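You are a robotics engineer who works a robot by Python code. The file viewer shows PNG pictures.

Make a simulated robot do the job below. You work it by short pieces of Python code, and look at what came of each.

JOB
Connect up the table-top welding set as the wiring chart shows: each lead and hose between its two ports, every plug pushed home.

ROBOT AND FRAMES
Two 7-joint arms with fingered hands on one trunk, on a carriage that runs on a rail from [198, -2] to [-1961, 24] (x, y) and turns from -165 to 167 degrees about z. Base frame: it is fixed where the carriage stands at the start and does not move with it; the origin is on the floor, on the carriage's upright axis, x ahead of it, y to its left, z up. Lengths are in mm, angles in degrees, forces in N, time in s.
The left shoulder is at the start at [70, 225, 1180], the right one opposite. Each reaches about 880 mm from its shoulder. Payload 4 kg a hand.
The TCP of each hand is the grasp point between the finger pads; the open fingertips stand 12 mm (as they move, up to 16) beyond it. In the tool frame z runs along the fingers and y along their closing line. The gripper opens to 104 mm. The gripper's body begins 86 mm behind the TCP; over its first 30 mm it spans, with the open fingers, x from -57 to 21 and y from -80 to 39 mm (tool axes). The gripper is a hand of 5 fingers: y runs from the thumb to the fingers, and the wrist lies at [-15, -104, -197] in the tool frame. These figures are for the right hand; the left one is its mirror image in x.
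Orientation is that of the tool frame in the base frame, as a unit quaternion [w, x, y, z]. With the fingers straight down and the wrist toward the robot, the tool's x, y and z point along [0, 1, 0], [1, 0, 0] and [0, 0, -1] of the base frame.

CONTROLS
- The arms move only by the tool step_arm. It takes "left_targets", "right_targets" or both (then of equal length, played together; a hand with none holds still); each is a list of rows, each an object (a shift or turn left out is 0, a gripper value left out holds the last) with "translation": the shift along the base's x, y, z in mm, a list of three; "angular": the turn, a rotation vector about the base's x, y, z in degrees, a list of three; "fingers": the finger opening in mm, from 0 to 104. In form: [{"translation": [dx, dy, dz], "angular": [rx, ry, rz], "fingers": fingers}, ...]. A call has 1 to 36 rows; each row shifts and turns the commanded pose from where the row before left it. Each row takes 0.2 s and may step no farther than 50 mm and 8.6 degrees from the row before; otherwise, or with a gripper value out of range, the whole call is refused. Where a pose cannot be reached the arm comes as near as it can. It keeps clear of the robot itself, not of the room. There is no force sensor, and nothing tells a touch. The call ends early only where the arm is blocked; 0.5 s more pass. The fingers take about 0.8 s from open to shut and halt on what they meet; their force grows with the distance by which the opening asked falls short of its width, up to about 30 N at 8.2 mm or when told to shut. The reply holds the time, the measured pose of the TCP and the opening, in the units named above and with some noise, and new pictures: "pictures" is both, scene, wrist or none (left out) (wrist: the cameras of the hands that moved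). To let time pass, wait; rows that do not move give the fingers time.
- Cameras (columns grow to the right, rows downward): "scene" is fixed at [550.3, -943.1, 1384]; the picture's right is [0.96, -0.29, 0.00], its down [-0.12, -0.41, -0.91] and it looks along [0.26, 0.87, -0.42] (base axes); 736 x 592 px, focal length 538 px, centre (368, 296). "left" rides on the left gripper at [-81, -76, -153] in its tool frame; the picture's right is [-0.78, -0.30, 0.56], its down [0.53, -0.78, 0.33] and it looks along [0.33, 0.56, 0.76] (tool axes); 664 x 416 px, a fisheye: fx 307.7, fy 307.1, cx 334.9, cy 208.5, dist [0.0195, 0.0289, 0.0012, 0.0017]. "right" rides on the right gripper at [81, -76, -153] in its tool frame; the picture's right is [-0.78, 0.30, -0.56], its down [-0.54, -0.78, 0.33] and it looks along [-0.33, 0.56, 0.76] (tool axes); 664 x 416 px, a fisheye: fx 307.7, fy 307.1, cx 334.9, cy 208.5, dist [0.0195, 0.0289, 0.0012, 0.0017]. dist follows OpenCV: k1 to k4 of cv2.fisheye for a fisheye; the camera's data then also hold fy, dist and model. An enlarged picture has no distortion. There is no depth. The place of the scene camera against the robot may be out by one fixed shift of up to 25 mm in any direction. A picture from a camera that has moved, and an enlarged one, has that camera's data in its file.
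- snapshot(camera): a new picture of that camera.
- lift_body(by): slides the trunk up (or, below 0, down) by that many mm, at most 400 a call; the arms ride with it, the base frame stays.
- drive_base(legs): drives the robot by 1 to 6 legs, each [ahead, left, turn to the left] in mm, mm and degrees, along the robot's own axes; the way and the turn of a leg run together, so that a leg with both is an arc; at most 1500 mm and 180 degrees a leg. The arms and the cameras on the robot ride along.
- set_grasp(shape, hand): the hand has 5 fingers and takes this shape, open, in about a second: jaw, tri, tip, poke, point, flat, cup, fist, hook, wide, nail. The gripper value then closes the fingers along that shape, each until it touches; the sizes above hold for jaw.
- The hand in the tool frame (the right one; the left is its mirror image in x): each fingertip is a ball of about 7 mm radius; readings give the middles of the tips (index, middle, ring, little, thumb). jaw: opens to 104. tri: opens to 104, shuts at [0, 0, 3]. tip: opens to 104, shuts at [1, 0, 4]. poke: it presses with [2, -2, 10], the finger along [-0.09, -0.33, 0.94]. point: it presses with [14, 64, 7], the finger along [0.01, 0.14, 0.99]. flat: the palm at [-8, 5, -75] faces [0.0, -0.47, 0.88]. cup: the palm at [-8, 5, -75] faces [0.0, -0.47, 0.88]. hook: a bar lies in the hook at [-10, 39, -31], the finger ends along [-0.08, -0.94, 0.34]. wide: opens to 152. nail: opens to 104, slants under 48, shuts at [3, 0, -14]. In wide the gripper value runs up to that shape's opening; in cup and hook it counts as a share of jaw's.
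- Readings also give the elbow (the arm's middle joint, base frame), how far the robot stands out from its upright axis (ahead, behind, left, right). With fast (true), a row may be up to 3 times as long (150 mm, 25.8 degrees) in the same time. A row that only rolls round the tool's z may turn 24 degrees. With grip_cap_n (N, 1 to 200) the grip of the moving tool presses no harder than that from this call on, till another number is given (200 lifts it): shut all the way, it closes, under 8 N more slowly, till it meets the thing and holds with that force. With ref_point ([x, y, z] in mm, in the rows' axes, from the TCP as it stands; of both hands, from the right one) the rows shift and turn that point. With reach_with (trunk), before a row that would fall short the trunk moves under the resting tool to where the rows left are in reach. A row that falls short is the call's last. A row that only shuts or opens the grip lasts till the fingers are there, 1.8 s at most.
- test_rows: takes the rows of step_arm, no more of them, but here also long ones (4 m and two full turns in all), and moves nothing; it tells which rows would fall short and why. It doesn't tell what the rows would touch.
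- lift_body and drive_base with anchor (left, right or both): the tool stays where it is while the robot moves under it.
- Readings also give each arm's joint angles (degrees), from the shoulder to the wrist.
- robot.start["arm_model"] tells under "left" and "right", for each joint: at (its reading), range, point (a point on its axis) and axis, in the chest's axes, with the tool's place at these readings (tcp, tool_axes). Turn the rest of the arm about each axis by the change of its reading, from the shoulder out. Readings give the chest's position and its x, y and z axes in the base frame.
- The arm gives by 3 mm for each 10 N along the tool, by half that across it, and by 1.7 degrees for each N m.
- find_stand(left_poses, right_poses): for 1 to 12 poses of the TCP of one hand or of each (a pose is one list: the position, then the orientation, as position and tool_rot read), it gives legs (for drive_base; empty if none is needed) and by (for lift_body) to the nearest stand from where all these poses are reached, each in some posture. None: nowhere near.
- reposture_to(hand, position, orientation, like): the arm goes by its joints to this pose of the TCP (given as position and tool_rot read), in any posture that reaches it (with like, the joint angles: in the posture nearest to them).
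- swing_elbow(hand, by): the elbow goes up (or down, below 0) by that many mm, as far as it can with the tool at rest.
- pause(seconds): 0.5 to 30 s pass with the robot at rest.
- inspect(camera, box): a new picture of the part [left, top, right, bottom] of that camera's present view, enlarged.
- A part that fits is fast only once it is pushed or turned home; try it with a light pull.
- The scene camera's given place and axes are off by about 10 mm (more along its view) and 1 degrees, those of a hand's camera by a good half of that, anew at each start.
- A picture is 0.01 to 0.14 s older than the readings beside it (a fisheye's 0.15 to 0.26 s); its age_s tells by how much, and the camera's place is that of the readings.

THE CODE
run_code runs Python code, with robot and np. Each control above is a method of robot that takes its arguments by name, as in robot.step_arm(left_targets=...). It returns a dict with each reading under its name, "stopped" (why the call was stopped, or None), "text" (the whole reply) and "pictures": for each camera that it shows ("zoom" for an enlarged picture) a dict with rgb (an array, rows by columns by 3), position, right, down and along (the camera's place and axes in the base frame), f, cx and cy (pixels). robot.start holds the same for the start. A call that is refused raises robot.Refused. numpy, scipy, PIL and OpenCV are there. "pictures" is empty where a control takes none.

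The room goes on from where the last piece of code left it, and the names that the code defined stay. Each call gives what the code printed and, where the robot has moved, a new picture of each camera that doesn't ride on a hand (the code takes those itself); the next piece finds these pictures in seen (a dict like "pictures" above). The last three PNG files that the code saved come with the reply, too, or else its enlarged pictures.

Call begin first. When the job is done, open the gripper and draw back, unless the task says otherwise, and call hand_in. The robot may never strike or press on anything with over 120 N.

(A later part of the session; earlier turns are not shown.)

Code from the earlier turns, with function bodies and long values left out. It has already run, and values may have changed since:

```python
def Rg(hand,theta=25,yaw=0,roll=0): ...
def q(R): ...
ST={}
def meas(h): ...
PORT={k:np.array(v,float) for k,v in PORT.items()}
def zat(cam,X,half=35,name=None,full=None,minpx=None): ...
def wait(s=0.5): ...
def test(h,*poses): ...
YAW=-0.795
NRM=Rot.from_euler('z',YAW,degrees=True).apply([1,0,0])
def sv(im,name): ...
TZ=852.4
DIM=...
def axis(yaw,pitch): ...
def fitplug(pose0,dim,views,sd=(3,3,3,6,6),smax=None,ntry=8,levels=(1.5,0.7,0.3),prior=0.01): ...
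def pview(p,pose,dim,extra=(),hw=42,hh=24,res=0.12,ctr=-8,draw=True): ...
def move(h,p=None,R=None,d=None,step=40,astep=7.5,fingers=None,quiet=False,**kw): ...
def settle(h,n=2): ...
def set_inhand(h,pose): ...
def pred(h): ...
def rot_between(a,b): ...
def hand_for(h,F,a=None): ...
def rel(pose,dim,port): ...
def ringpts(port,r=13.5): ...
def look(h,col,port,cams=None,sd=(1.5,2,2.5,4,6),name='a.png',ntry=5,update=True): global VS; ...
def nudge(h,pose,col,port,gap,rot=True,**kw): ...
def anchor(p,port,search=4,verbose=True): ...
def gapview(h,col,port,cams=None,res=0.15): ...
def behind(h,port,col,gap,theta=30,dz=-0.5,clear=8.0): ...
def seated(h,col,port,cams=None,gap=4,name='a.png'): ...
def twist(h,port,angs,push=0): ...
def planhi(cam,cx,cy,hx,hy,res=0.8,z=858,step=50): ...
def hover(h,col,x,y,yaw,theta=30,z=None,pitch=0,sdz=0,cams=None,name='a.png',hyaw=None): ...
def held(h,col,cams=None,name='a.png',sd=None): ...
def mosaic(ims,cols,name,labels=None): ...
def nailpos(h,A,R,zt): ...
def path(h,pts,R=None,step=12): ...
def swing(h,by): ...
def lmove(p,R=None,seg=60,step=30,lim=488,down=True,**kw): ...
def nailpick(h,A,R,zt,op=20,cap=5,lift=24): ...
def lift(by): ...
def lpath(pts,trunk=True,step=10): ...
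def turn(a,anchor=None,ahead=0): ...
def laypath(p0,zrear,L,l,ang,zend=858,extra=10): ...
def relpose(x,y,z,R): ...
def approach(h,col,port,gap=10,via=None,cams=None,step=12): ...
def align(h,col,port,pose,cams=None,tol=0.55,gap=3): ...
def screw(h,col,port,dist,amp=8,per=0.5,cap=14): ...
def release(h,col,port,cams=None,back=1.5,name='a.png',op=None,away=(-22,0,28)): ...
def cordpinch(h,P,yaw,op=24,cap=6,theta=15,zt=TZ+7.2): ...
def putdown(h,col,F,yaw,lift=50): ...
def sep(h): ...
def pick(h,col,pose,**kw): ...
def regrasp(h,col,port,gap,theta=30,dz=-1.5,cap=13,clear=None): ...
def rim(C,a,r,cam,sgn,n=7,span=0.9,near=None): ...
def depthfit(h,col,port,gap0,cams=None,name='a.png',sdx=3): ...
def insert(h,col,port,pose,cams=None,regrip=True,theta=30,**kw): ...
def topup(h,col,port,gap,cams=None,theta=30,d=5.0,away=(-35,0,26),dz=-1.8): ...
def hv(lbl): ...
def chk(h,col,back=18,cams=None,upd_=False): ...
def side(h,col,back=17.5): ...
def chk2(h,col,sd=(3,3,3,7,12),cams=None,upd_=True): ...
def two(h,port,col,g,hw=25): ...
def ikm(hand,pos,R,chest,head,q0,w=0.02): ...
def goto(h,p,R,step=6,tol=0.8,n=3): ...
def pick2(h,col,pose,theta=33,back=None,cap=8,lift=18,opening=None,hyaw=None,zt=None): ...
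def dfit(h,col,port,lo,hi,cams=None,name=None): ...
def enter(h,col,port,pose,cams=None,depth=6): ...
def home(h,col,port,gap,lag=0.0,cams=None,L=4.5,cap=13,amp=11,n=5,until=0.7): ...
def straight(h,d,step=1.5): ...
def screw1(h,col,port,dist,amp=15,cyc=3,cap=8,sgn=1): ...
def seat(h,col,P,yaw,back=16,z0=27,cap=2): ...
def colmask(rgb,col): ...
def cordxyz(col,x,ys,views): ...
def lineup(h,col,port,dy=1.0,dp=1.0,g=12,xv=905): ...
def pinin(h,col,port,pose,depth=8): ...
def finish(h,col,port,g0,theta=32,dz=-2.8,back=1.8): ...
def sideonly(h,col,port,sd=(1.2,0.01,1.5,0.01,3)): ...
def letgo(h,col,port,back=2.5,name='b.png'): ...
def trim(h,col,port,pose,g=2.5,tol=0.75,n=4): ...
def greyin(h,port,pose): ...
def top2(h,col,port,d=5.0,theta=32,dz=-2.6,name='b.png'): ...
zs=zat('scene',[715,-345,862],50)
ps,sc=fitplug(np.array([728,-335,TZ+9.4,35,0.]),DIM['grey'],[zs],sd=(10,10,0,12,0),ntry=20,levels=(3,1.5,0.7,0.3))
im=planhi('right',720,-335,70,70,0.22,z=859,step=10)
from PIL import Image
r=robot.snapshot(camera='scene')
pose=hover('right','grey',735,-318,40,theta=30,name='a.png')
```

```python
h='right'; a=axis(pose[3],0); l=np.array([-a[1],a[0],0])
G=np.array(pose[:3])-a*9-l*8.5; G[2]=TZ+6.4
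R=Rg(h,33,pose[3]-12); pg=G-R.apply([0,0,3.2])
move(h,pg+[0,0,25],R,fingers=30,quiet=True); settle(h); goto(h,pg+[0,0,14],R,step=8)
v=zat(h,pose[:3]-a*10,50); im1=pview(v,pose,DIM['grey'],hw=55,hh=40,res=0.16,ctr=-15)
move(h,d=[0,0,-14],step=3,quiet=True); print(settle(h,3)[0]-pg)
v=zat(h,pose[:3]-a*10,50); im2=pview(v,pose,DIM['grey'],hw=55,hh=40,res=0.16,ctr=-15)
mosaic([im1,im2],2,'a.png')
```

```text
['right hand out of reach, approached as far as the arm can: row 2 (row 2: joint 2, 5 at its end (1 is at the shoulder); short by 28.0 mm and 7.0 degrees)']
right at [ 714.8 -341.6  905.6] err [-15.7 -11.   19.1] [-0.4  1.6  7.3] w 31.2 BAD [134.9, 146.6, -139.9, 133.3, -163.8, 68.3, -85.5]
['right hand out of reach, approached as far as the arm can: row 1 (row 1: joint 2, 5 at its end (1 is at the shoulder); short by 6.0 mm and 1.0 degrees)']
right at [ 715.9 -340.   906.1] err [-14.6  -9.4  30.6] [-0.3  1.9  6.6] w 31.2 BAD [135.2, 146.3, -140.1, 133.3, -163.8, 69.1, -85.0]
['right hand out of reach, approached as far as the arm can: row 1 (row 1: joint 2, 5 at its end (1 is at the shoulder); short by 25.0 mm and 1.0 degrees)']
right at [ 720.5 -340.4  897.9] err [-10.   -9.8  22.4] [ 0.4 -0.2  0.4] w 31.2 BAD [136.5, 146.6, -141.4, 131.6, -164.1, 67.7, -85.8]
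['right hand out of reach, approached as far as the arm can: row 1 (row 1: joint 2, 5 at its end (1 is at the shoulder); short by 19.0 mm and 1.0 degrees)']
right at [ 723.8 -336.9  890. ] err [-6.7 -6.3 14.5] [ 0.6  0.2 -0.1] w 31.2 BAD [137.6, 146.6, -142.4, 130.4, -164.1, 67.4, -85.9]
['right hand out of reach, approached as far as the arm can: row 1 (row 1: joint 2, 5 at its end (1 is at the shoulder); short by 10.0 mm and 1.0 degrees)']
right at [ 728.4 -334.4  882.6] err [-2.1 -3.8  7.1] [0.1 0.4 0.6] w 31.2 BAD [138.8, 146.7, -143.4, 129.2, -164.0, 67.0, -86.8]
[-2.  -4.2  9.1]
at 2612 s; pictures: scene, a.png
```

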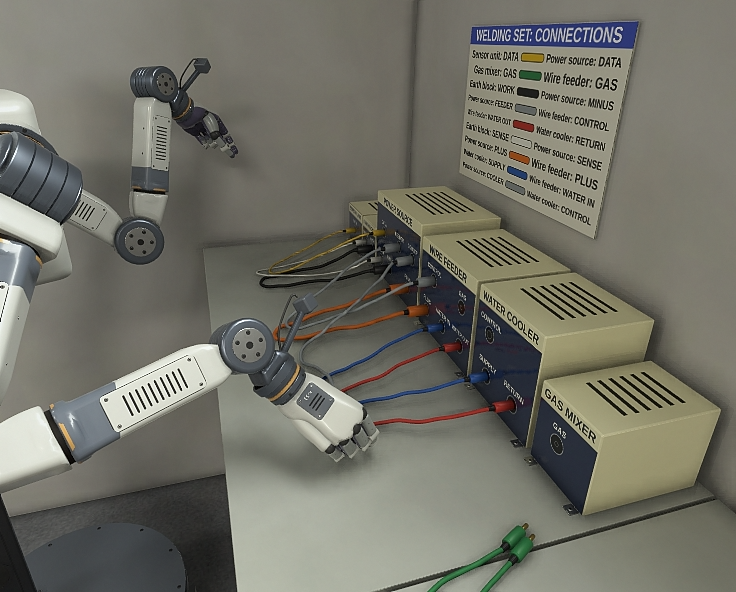

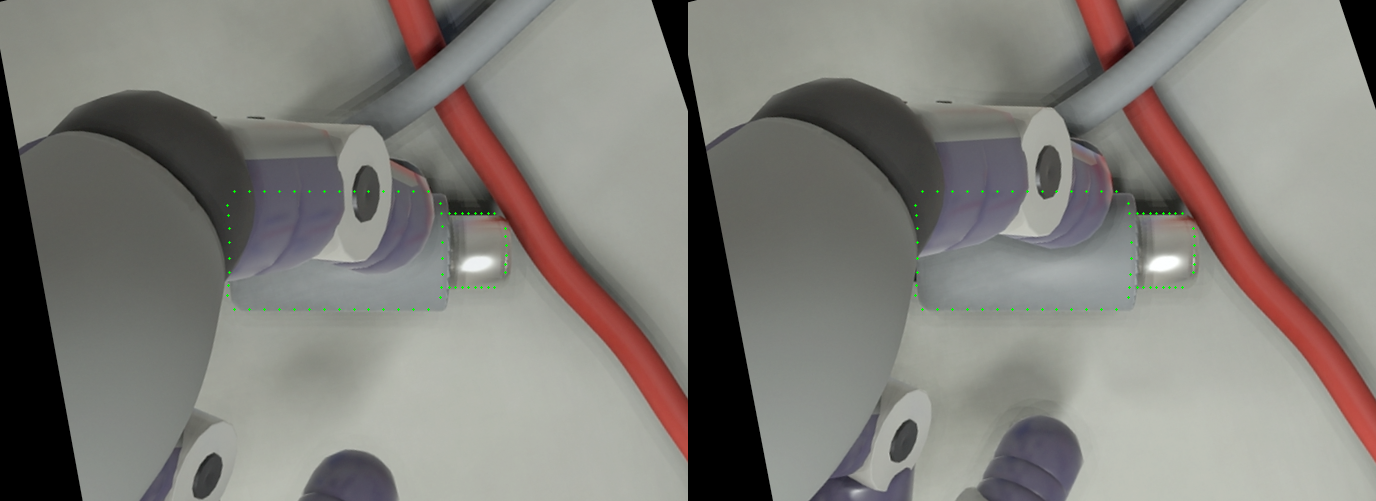

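```python
straight(h,np.array([0,0,30.]),8); r=robot.pause(seconds=0.5); print(r['text'])
print([ (j['range']) for j in robot.start['arm_model']['right']['joints']] if 'joints' in robot.start['arm_model']['right'] else robot.start['arm_model']['right'])
```

```text
moved [-1.   0.7 30. ] sep 45.3
t: 2615.0
left_position: [643.7, 394.5, 1149.6]
left_tool_rot: [0.299, 0.126, 0.945, -0.04]
left_width: 28.0
left_shape: tip
left_fingertips: [[0.5, 20.5, 4.5], [8.3, -2.8, -48.3], [24.9, -7.1, -56.1], [35.8, -8.7, -63.1], [-0.7, -21.9, 3.1]]
left_joint angles: [43.4, -16.3, 0.0, 122.0, -28.4, -113.7, 44.0]
left_elbow: [417.2, 244.8, 1001.3]
right_position: [727.5, -334.1, 900.5]
right_tool_rot: [-0.097, 0.921, 0.278, 0.253]
right_width: 31.6
right_shape: tip
right_fingertips: [[0.9, 22.4, 3.8], [-8.9, -4.3, -47.0], [-24.3, -6.8, -56.4], [-37.5, -8.1, -61.7], [-1.1, -22.9, 3.0]]
right_joint angles: [134.7, 141.7, -142.0, 131.0, -162.2, 67.9, -81.3]
right_elbow: [286.4, -450.4, 1031.9]
trunk travel left (down, up): [-720.0, 220.0]
robot x, y, heading: [191.9, -6.4, 24.8]
stands out: [604.0, 2197.0, 1137.0, 580.0]
chest position: [193.8, -1.7, 1224.9]
chest axes: [[0.9074, 0.4203, 0.0], [-0.4203, 0.9074, 0.0], [0.0, 0.0, 1.0]]
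{'at': [98.17, 31.67, -53.57, 107.54, 70.92, -115.17, 63.67], 'range': [[-66.0, 170.0], [-23.0, 147.0], [-147.0, 147.0], [2.0, 144.0], [-164.0, 164.0], [-115.0, 115.0], [-172.0, 172.0]], 'point': [[70.0, -155.0, 0.0], [70.0, -225.0, 0.0], [155.9, -278.6, 12.3], [363.1, -389.8, 54.1], [387.7, -312.7, 119.8], [401.7, -136.1, 246.3], [434.8, -136.1, 202.4]], 'axis': [[0.0, -1.0, 0.0], [0.1422, 0.0, -0.9898], [0.8424, -0.5251, 0.121], [-0.423, -0.5054, 0.7521], [0.0643, 0.8112, 0.5813], [0.716, -0.4433, 0.5393], [0.6018, 0.0003, -0.7986]], 'slides': [False, False, False, False, False, False, False], 'tcp': [506.2, -121.1, 49.1], 'tool_axes': [[-0.0004, 1.0, 0.0001], [1.0, 0.0004, 0.0], [0.0, 0.0001, -1.0]]}
at 2615 s; pictures: scene
```

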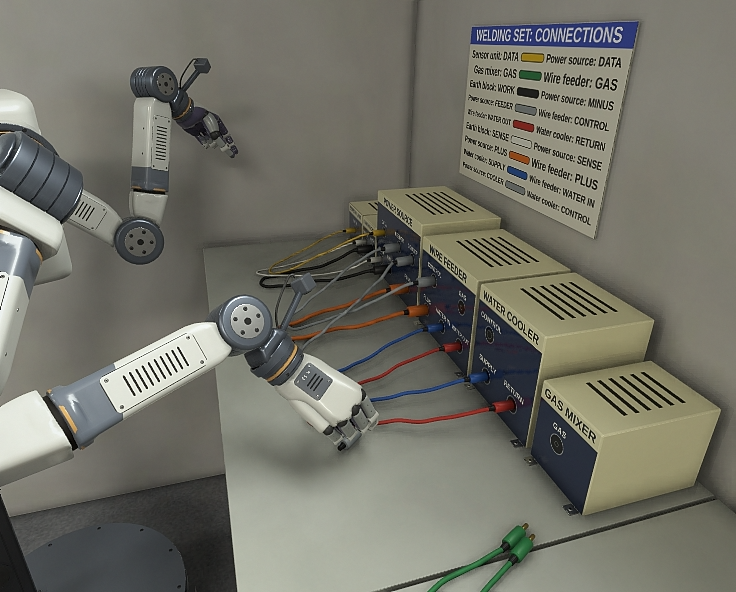

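```python
move(h,[720,-335,1020],step=20,quiet=True); print(ST['right_joint angles'],ST['right_elbow'])
chest=np.array(ST['chest position'])
targets={'G2':([730,-330,863],Rg(h,33,26)),'G2b':([725,-360,863],Rg(h,36,-15)),'wc':([935,-281,972],Rg(h,36,-1)),'g':([860,-560,863],Rg(h,33,22)),'gm':([935,-476,912],Rg(h,33,0)),'wfg':([940,-181,972],Rg(h,33,0))}
for head in (25,10,0,-10):
    print('head',head)
    for k,(p,R) in targets.items():
        e,q,m=ikm(h,p,R,chest,head,np.array([20,45,-20,110,-120,90,-20.])); print('  ',k,round(e,1),np.round(q),round(m))
```

```text
[118.6, 128.8, -115.2, 140.2, -141.5, 77.6, -74.0] [315.2, -498.6, 1119.7]
head 25
   G2 19.8 [  70.  100. -113.  128. -164.   66.  -19.] 0
   G2b 0.0 [  48.   86.  -90.  123. -150.   97.   16.] 14
   wc 0.0 [  90.   70. -108.   97. -140.   90.  -17.] 24
   g 0.0 [ -33.   55.   37.   81. -149.   44.  -90.] 15
   gm 0.0 [  61.   84.  -86.   82. -142.   64.  -33.] 22
   wfg 0.0 [  96.   55. -115.   92. -129.   94.  -11.] 21
head 10
   G2 7.2 [ 103.   71. -147.  123. -164.   69.  -10.] 0
   G2b 0.0 [  80.   63. -118.  115. -145.   98.   14.] 17
   wc 0.0 [  94.   44. -114.   84. -133.   85.  -17.] 30
   g 0.0 [  42.   78.  -67.   76. -147.   36.  -56.] 17
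   gm 0.0 [  82.   60. -106.   71. -139.   64.  -34.] 25
   wfg 0.0 [  95.   29. -116.   76. -125.   88.  -15.] 27
head 0
   G2 0.2 [  90.   60. -130.  117. -164.   69.  -14.] 0
   G2b 0.0 [  85.   47. -122.  108. -140.   95.   13.] 20
   wc 0.0 [  93.   27. -114.   72. -130.   81.  -20.] 33
   g 0.0 [  65.   63.  -90.   69. -144.   36.  -59.] 20
   gm 0.0 [  84.   42. -109.   60. -135.   62.  -37.] 29
   wfg 0.0 [  93.   13. -114.   63. -124.   85.  -21.] 30
head -10
   G2 0.0 [  77.   49. -111.  110. -162.   70.  -26.] 2
   G2b 0.0 [  86.   32. -123.  100. -137.   92.   10.] 23
   wc 0.0 [  91.   10. -113.   58. -129.   77.  -26.] 33
   g 0.0 [  73.   46.  -99.   59. -139.   35.  -63.] 25
   gm 0.0 [  83.   23. -110.   44. -131.   57.  -44.] 33
   wfg 0.0 [  88.   -4. -110.   45. -125.   81.  -30.] 19
at 2617 s; pictures: scene
```

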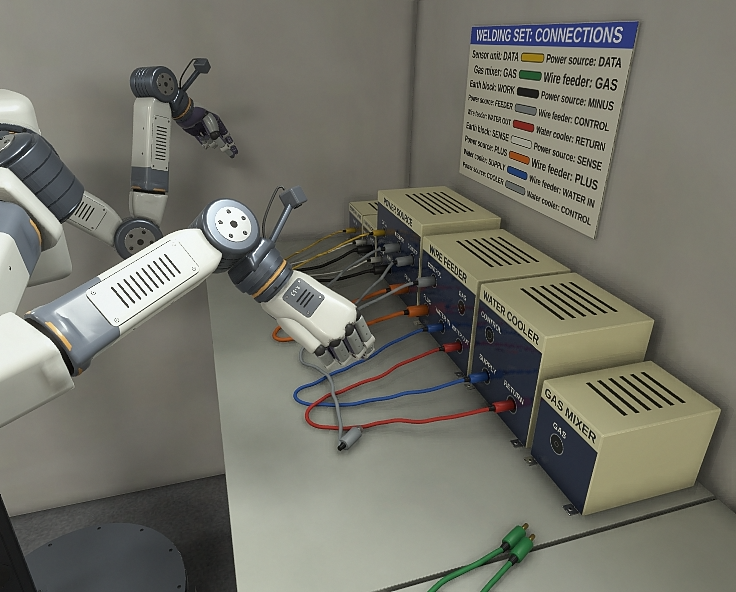

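```python
move(h,[790,-300,1030],Rg(h,33,0),step=20,quiet=True); print(ST['right_joint angles'],ST['right_elbow'])
turn(-14,anchor='right'); print(ST['right_joint angles'])
turn(-14,anchor='right'); print(ST['right_joint angles'])
```

```text
[121.6, 89.0, -129.1, 128.8, -137.0, 106.7, -17.8] [515.2, -472.9, 1227.4]
base [192.6, -2.3, 11.1] L [ 726.4  273.3 1149.8] [475.3, 181.9, 1000.5] R [ 790.  -301.9 1032.4] [520.0, -464.1, 1287.4]
[115.3, 60.9, -126.6, 119.3, -127.2, 97.9, -9.9]
base [190.1, -1.5, -3.2] L [ 778.1  138.  1149.2] [512.2, 106.4, 998.7] R [ 790.5 -299.6 1031.5] [501.2, -445.1, 1306.5]
[108.9, 38.8, -120.0, 107.6, -123.4, 92.6, -11.3]
at 2623 s; pictures: scene
```

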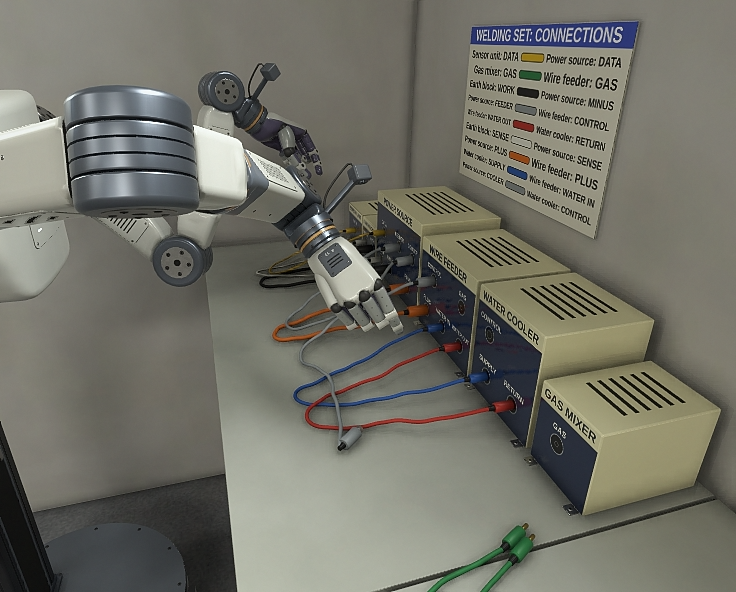

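```python
print(test(h,([730,-330,900],Rg(h,33,14)),([730,-330,862],Rg(h,33,14))))
pose=hover(h,'grey',733.8,-317.6,38.5,theta=33,hyaw=14); print(ST['right_joint angles'])
```

```text
every row is in reach
Traceback (most recent call last):
  File "code241", line 2, in <module>
    pose=hover(h,'grey',733.8,-317.6,38.5,theta=33,hyaw=14); print(ST['right_joint angles'])
  File "code36", line 7, in hover
    ok=move(h,pg-axis(yaw,0)*28+[0,0,60],R,fingers=2*dim[0]+15,quiet=True); settle(h)
                                                                            ~~~~~~^^^
  File "code20", line 32, in settle
    ST[h+'_position']=np.mean(ps,0).tolist(); ST[h+'_tool_rot']=q(Rot.concatenate(Rs).mean()); return meas(h)
                                                                ~^^^^^^^^^^^^^^^^^^^^^^^^^^^^
TypeError: 'numpy.ndarray' object is not callable
at 2625 s; pictures: scene
```

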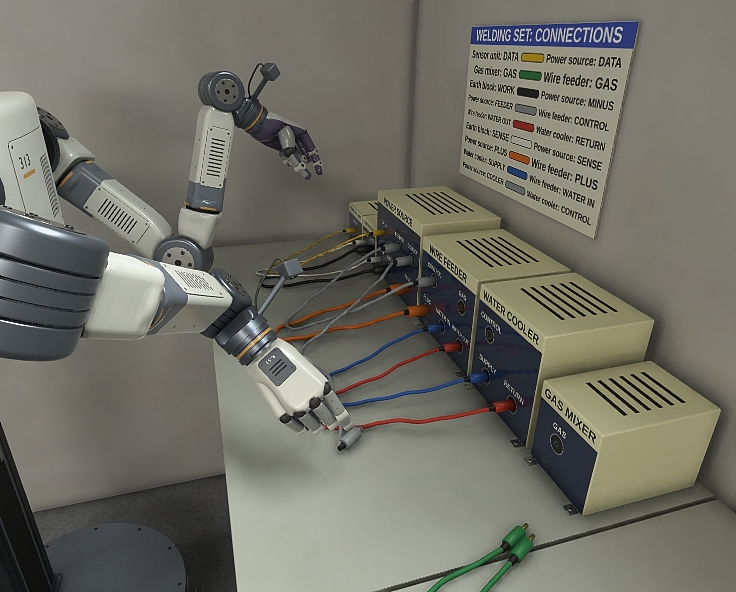

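```python
def q(R):
    x,y,z,w=R.as_quat(); return [float(w),float(x),float(y),float(z)]
pose=hover(h,'grey',733.8,-317.6,38.5,theta=33,hyaw=14); print(ST['right_joint angles'])
```

```text
grey [ 733.5 -317.6  861.8   38.8    0. ] score 0.87
[98.4, 59.4, -128.6, 126.2, -152.1, 82.8, -11.4]
at 2627 s; pictures: scene, a.png
```

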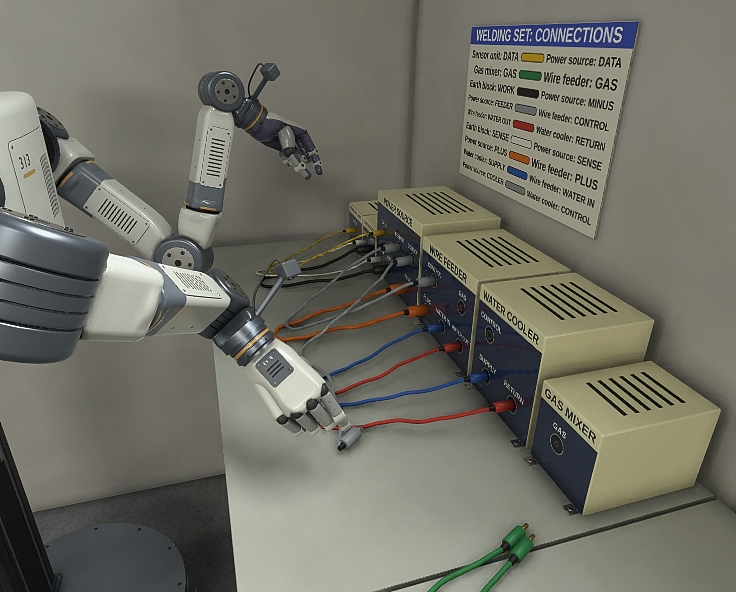

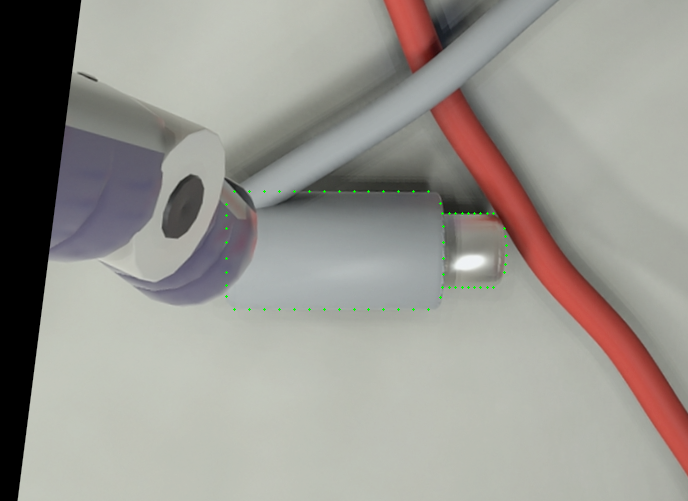

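```python
a_=axis(pose[3],0); l_=np.array([-a_[1],a_[0],0]); hy=18
lh=np.array([-np.sin(np.radians(hy)),np.cos(np.radians(hy)),0])
Tt=np.array(pose[:3])-a_*7+l_*14; G=Tt-lh*22.5; G[2]=TZ+6.4
R=Rg(h,33,hy); pg=G-R.apply([0,0,3.2])
if move(h,pg+[0,0,25],R,fingers=30,quiet=True):
    settle(h); goto(h,pg+[0,0,14],R,step=8)
    v=zat(h,pose[:3]-a_*10,50); im1=pview(v,pose,DIM['grey'],hw=55,hh=40,res=0.16,ctr=-15)
    move(h,d=[0,0,-14],step=3,quiet=True); print(settle(h,3)[0]-pg)
    v=zat(h,pose[:3]-a_*10,50); im2=pview(v,pose,DIM['grey'],hw=55,hh=40,res=0.16,ctr=-15)
    mosaic([im1,im2],2,'a.png')
```

```text
[1.6 1.3 3.1]
at 2639 s; pictures: scene, a.png
```

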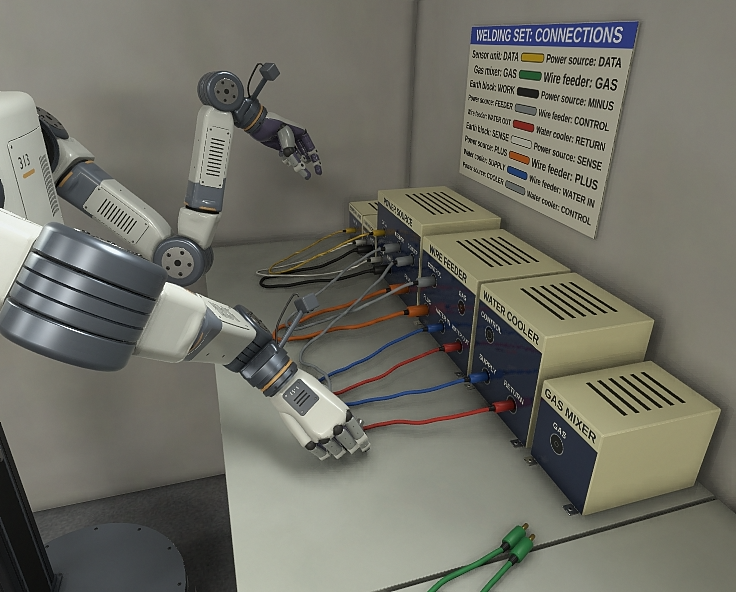

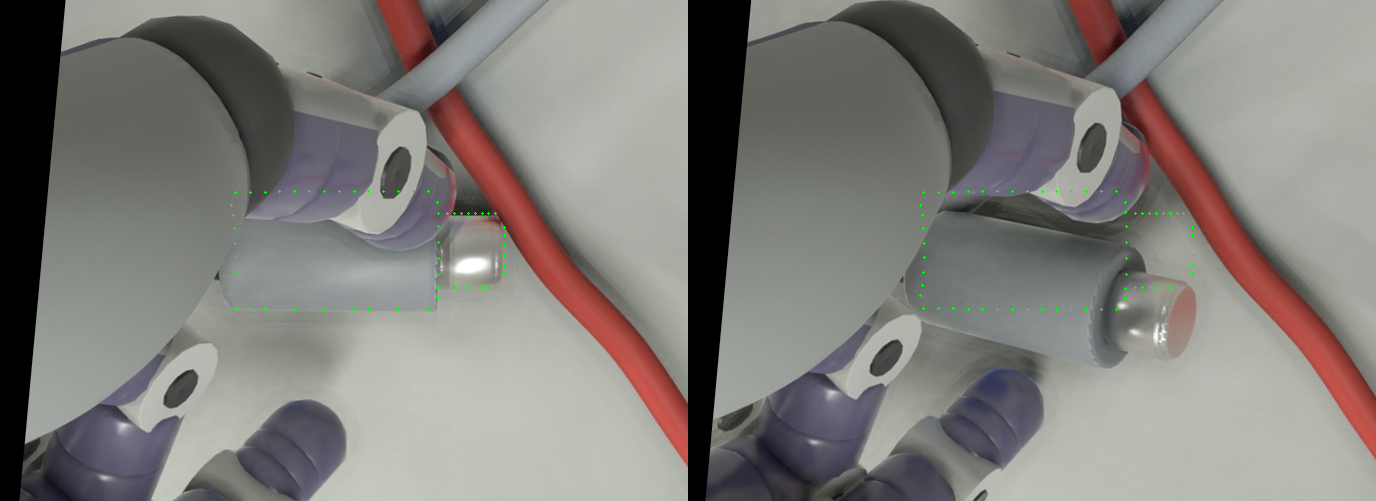

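```python
p_,R_=meas(h); print(p_)
move(h,p_+[4,-14,1.0],Rg(h,33,8),step=4,astep=3,quiet=True)
move(h,p_+[2,-34,0.5],Rg(h,33,-10),step=4,astep=4,quiet=True)
move(h,d=[0,0,25],step=8,quiet=True); move(h,[690,-355,925],Rg(h,33,-5),quiet=True); settle(h)
im=planhi(h,725,-345,70,70,res=0.2,z=860,step=20); sv(im,'a.png')
```

```text
[ 726.2 -331.7  864.6]
at 2645 s; pictures: scene, a.png
```

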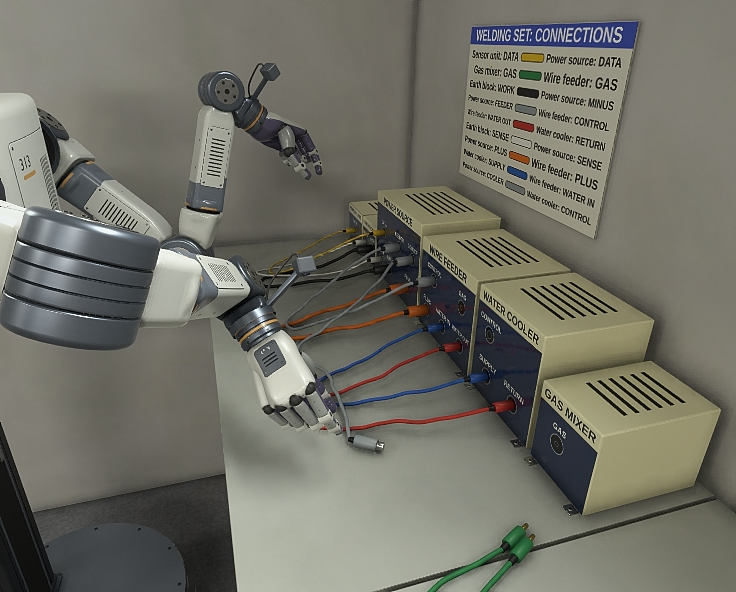

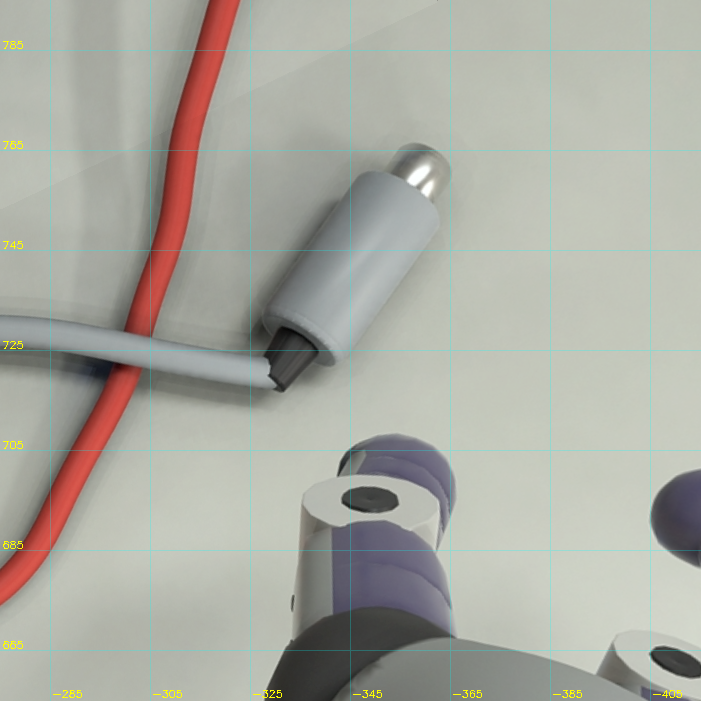

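```python
pose=hover(h,'grey',754,-355,-35,theta=36)
```

```text
grey [ 754.7 -348.2  861.8  -32.6    0. ] score 0.43
at 2648 s; pictures: scene, a.png
```

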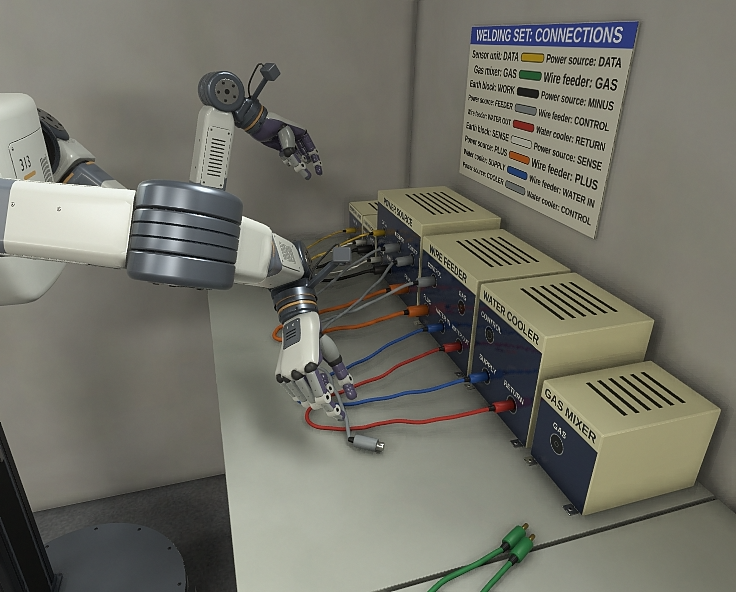

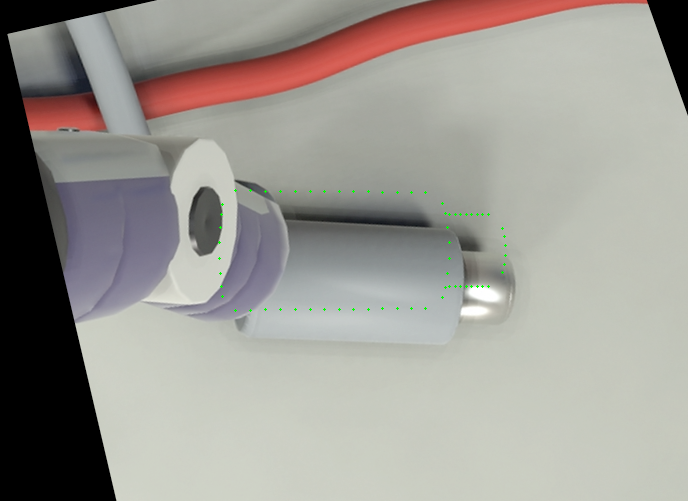

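```python
a_=axis(pose[3],0); l_=np.array([-a_[1],a_[0],0])
p0=np.r_[np.array(pose[:3])+a_*1.8-l_*5.7,pose[3]-1.5,0]
move(h,d=-a_*14+l_*4,quiet=True); settle(h)
vs=[zat(c,p0[:3]-a_*10,50) for c in(h,'scene')]
pose,s=fitplug(p0,DIM['grey'],vs[:1],sd=(1.5,1.5,0,3,0),ntry=6,levels=(1.2,0.6,0.3)); print(pose,s)
mosaic([pview(v,pose,DIM['grey'],hw=55,hh=40,res=0.16,ctr=-15) for v in vs],2,'a.png')
```

```text
[ 754.6 -352.8  861.8  -35.7    0. ] 0.8378553438973191
at 2649 s; pictures: scene, a.png
```

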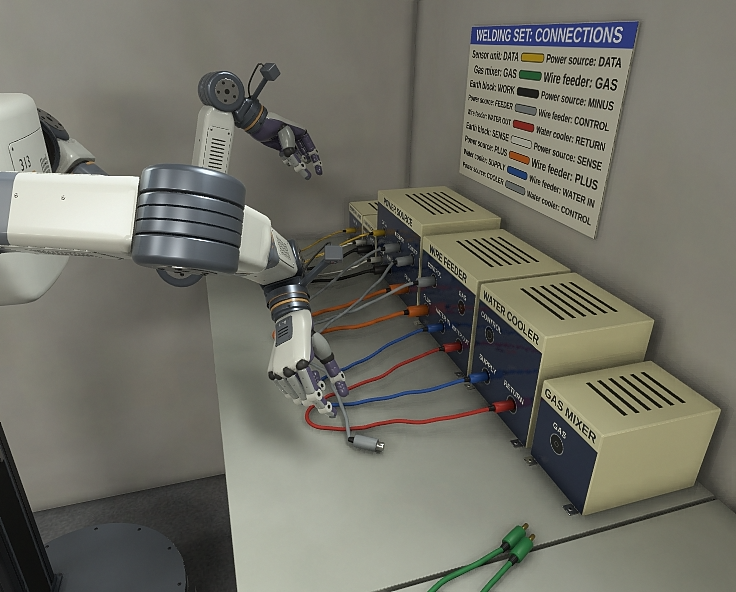

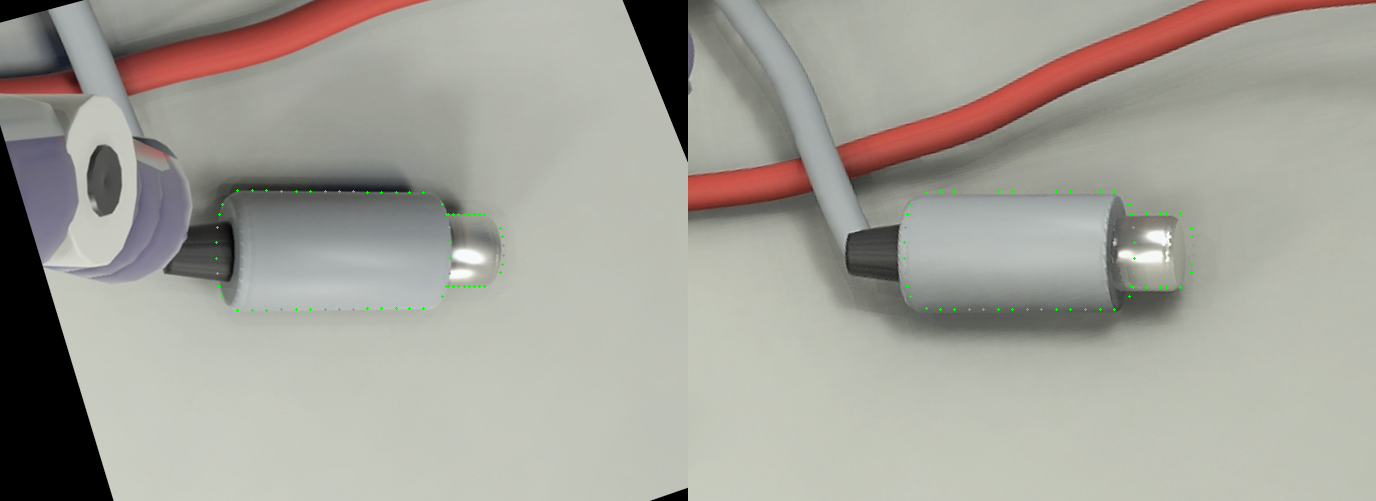

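```python
ok=pick2(h,'grey',pose,theta=36,back=25,cap=12,opening=25)
ims=chk2(h,'grey'); mosaic(ims,2,'a.png')
```

```text
at grasp, err [-0.1  1.3  0.1]
width 22.5 [[0.8, 16.9, 3.4], [0.9, -16.9, 2.4]]
width 20.0 [[1.0, 15.2, 4.0], [0.8, -15.5, 2.6]]
lifted; sep 30.8 True
fit [ 754.7 -355.1  880.2  -38.6   -1.4] moved in hand [ 0.3 -2.8  0.6 -2.9 -1.3] sep 30.8 0.74
at 2666 s; pictures: scene, a.png
```

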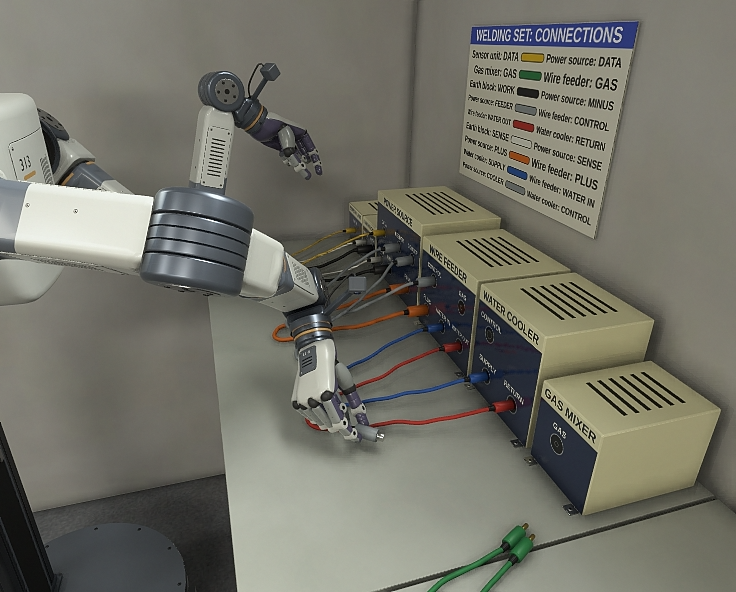

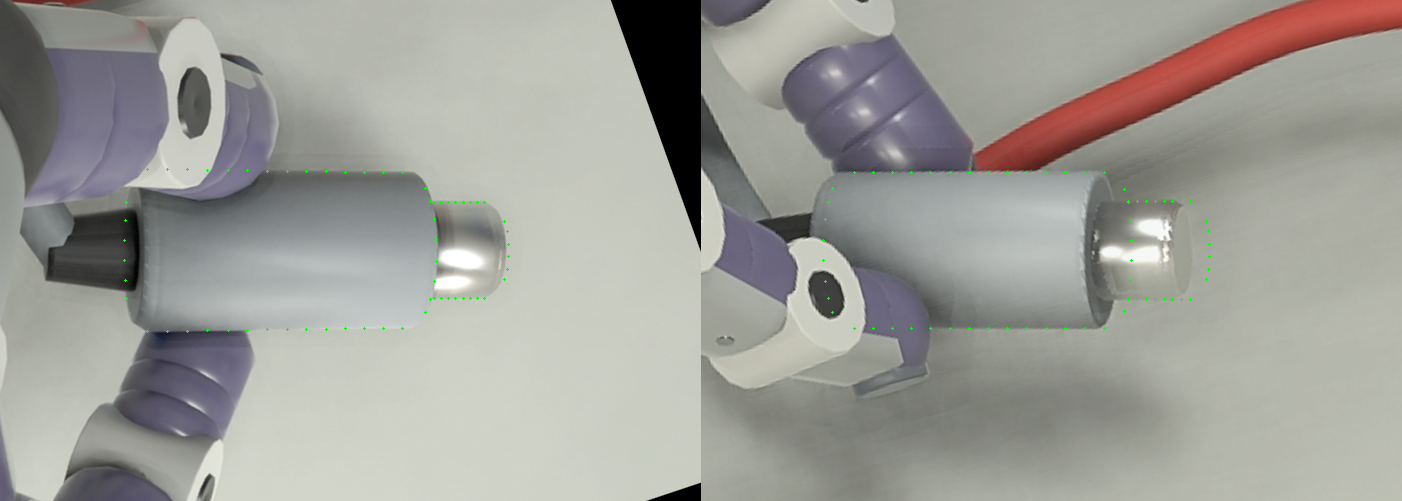

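```python
p_,R_=hand_for(h,[790,-320,940],axis(-20,0)); move(h,p_,R_,step=8,astep=3,quiet=True); print(sep(h))
p_,R_=hand_for(h,[870,-283,980],axis(-2,0)); move(h,p_,R_,step=8,astep=3,quiet=True); print(sep(h))
ims=chk2(h,'grey'); mosaic(ims,2,'a.png')
```

```text
30.8
30.200000000000003
fit [ 867.6 -281.5  978.1   -0.5   -0.6] moved in hand [-2.9  1.7 -0.7  1.4 -0.1] sep 30.2 0.94
at 2672 s; pictures: scene, a.png
```

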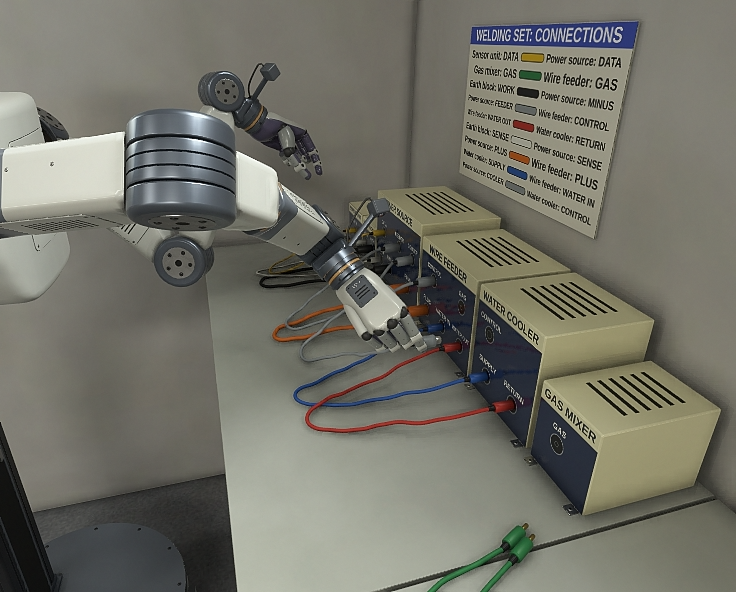

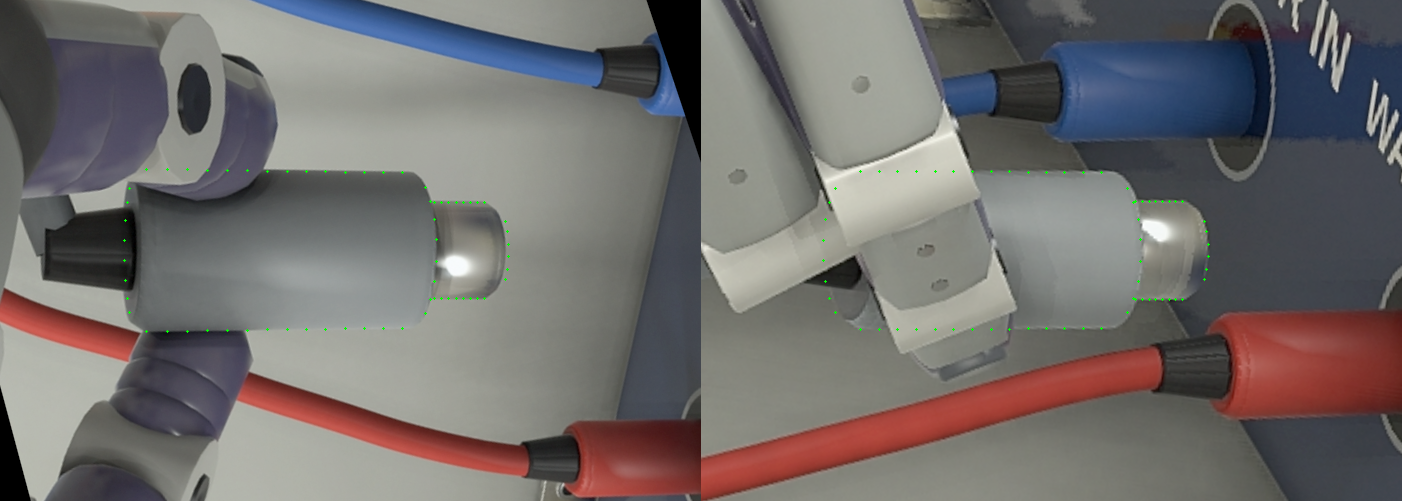

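```python
port='wc_ctrl'; a_=axis(YAW,0.5)
p_,R_=hand_for(h,PORT[port]-NRM*7-a_*10.3,a_); move(h,p_,R_,step=8,astep=3,quiet=True); settle(h,3)
pose=look(h,'grey',port,sd=(2,2,2.5,4,5),ntry=8); print(sep(h))
```

```text
ring right [-0.   0.3] 0.82; ring scene [-0.2 -0.2] 0.83; pred [-7.   0.3  0.1 -0.3  0.9] seen [gap,left,up,yaw,pitch] [-6.  -0.6  0.  -0.2  1.2] score 0.87
30.200000000000003
at 2676 s; pictures: scene, a.png
```

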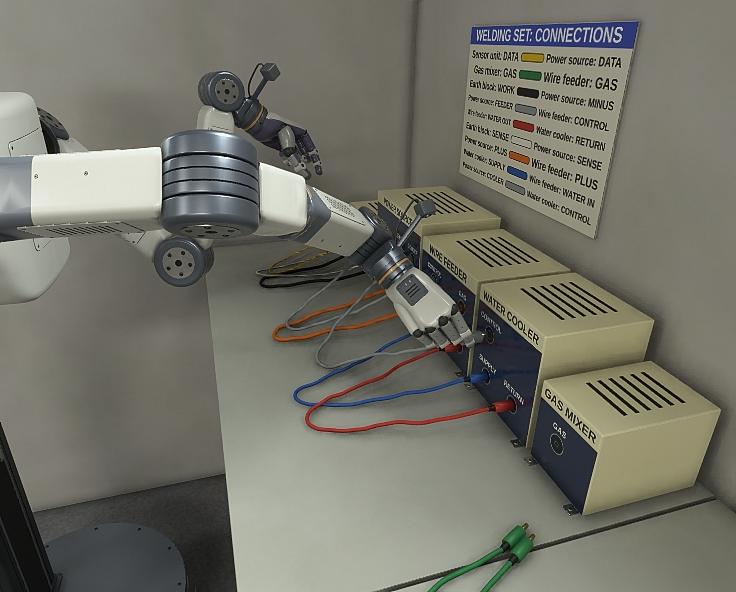

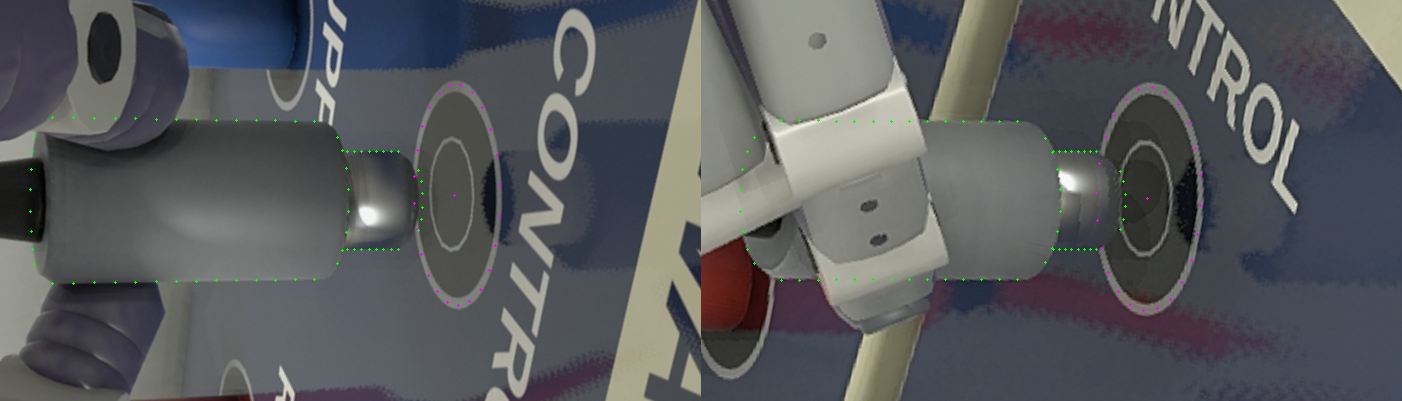

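```python
g=greyin(h,port,pose); print(g)
```

```text
moved [ 4.6 -1.1 -0.3] sep 30.2
ring right [-0.3  0.7] 0.72; ring scene [-0.2 -0.2] 0.82; pred [-1.4 -1.7 -0.3 -0.2  1.2] seen [gap,left,up,yaw,pitch] [-1.6 -0.9 -0.4 -0.2  1.2] score 0.85
moved [-0.9  1.4 -0.4] sep 29.9
ring right [-0.5 -0.4] 0.72; ring scene [-0.3 -0. ] 0.82; pred [-2.5  0.4 -0.8 -0.2  1.2] seen [gap,left,up,yaw,pitch] [-2.1  0.2 -0.  -0.8  1.3] score 0.85
moved [3.9 0.  1.2] sep 29.9
screw 3.5 hand moved [ 2.4 -0.5 -0.1] w 17.3
28.1
wc_ctrl gap 6.3 yaw 1.5 pitch 1.0 score 3.0
screw 3.8 hand moved [ 2.5  1.4 -0.5] w 17.3
27.6
wc_ctrl gap 4.3 yaw -1.5 pitch 0.5 score 2.8
screw 3.8 hand moved [3.3 0.4 0.8] w 17.1
27.2
wc_ctrl gap 1.5 yaw 1.5 pitch 3.0 score 2.9
screw 2.3 hand moved [ 2.1 -1.7  1.3] w 17.1
28.2
wc_ctrl gap -0.1 yaw -0.5 pitch 0.0 score 2.7
-0.10000000000000009
at 2701 s; pictures: scene, a.png, b.png
```

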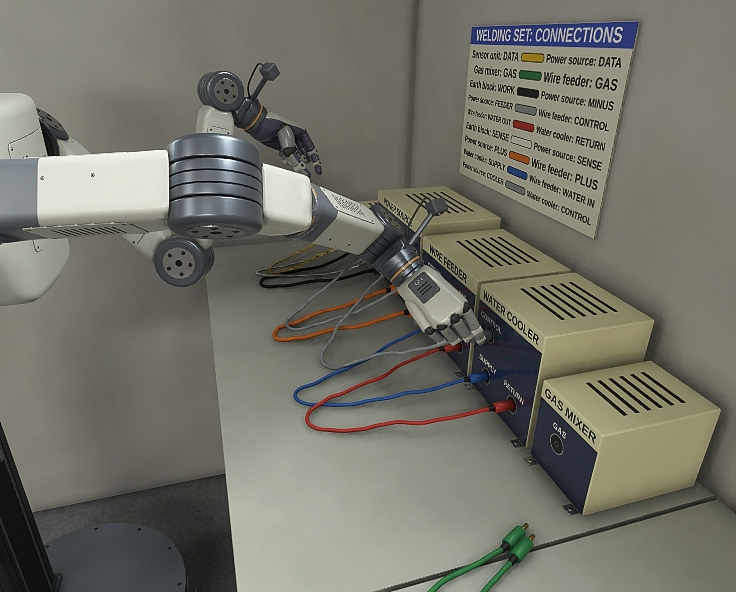

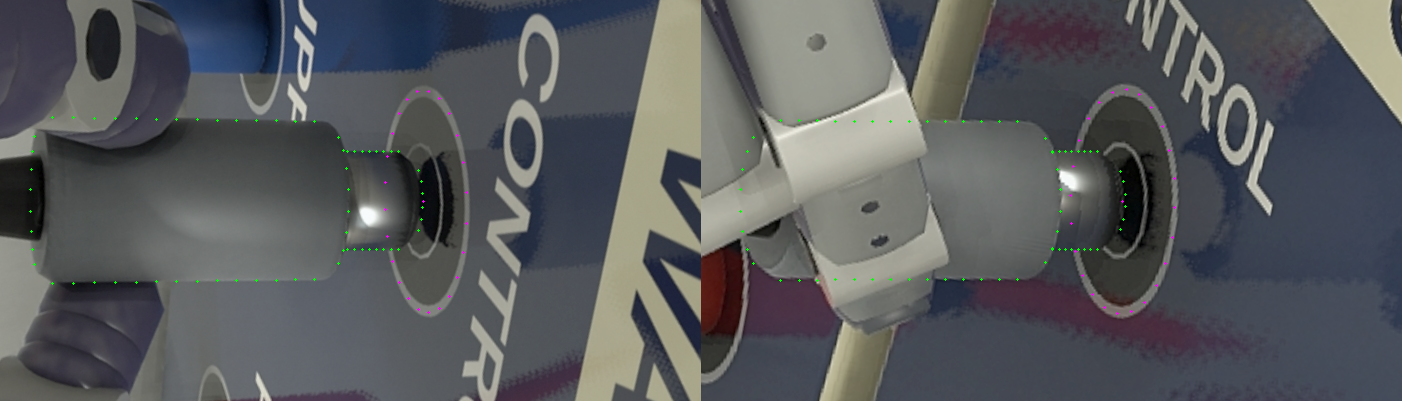

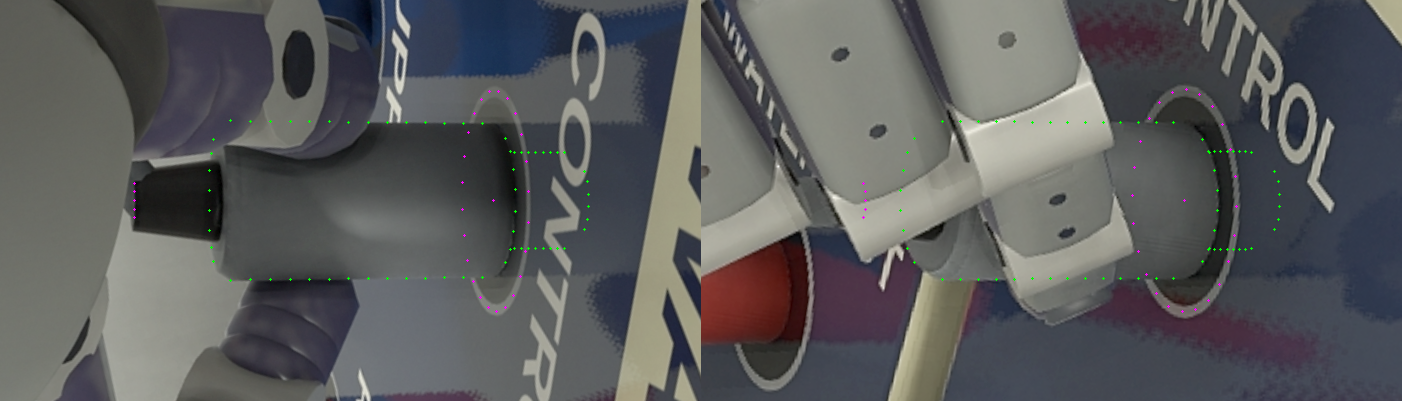

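```python
screw(h,'grey',port,0.8,per=0.8/16+1e-6,amp=8,cap=12); print(sep(h))
g,im=dfit(h,'grey',port,-0.6,3,name='a.png')
g=letgo(h,'grey',port,back=1.2)
```

```text
screw 0.8 hand moved [-0.1  0.3 -0.2] w 15.3
27.5
wc_ctrl gap 0.1 yaw -0.5 pitch 0.5 score 2.8
moved [-0.1 -0.3  0.2] sep 28.7
width 33.9 [[-0.2, 23.8, 3.7], [0.3, -24.7, 3.5]]
wc_ctrl gap 0.3 yaw -0.5 pitch 0.0 score 3.6
at 2711 s; pictures: scene, a.png, b.png
```

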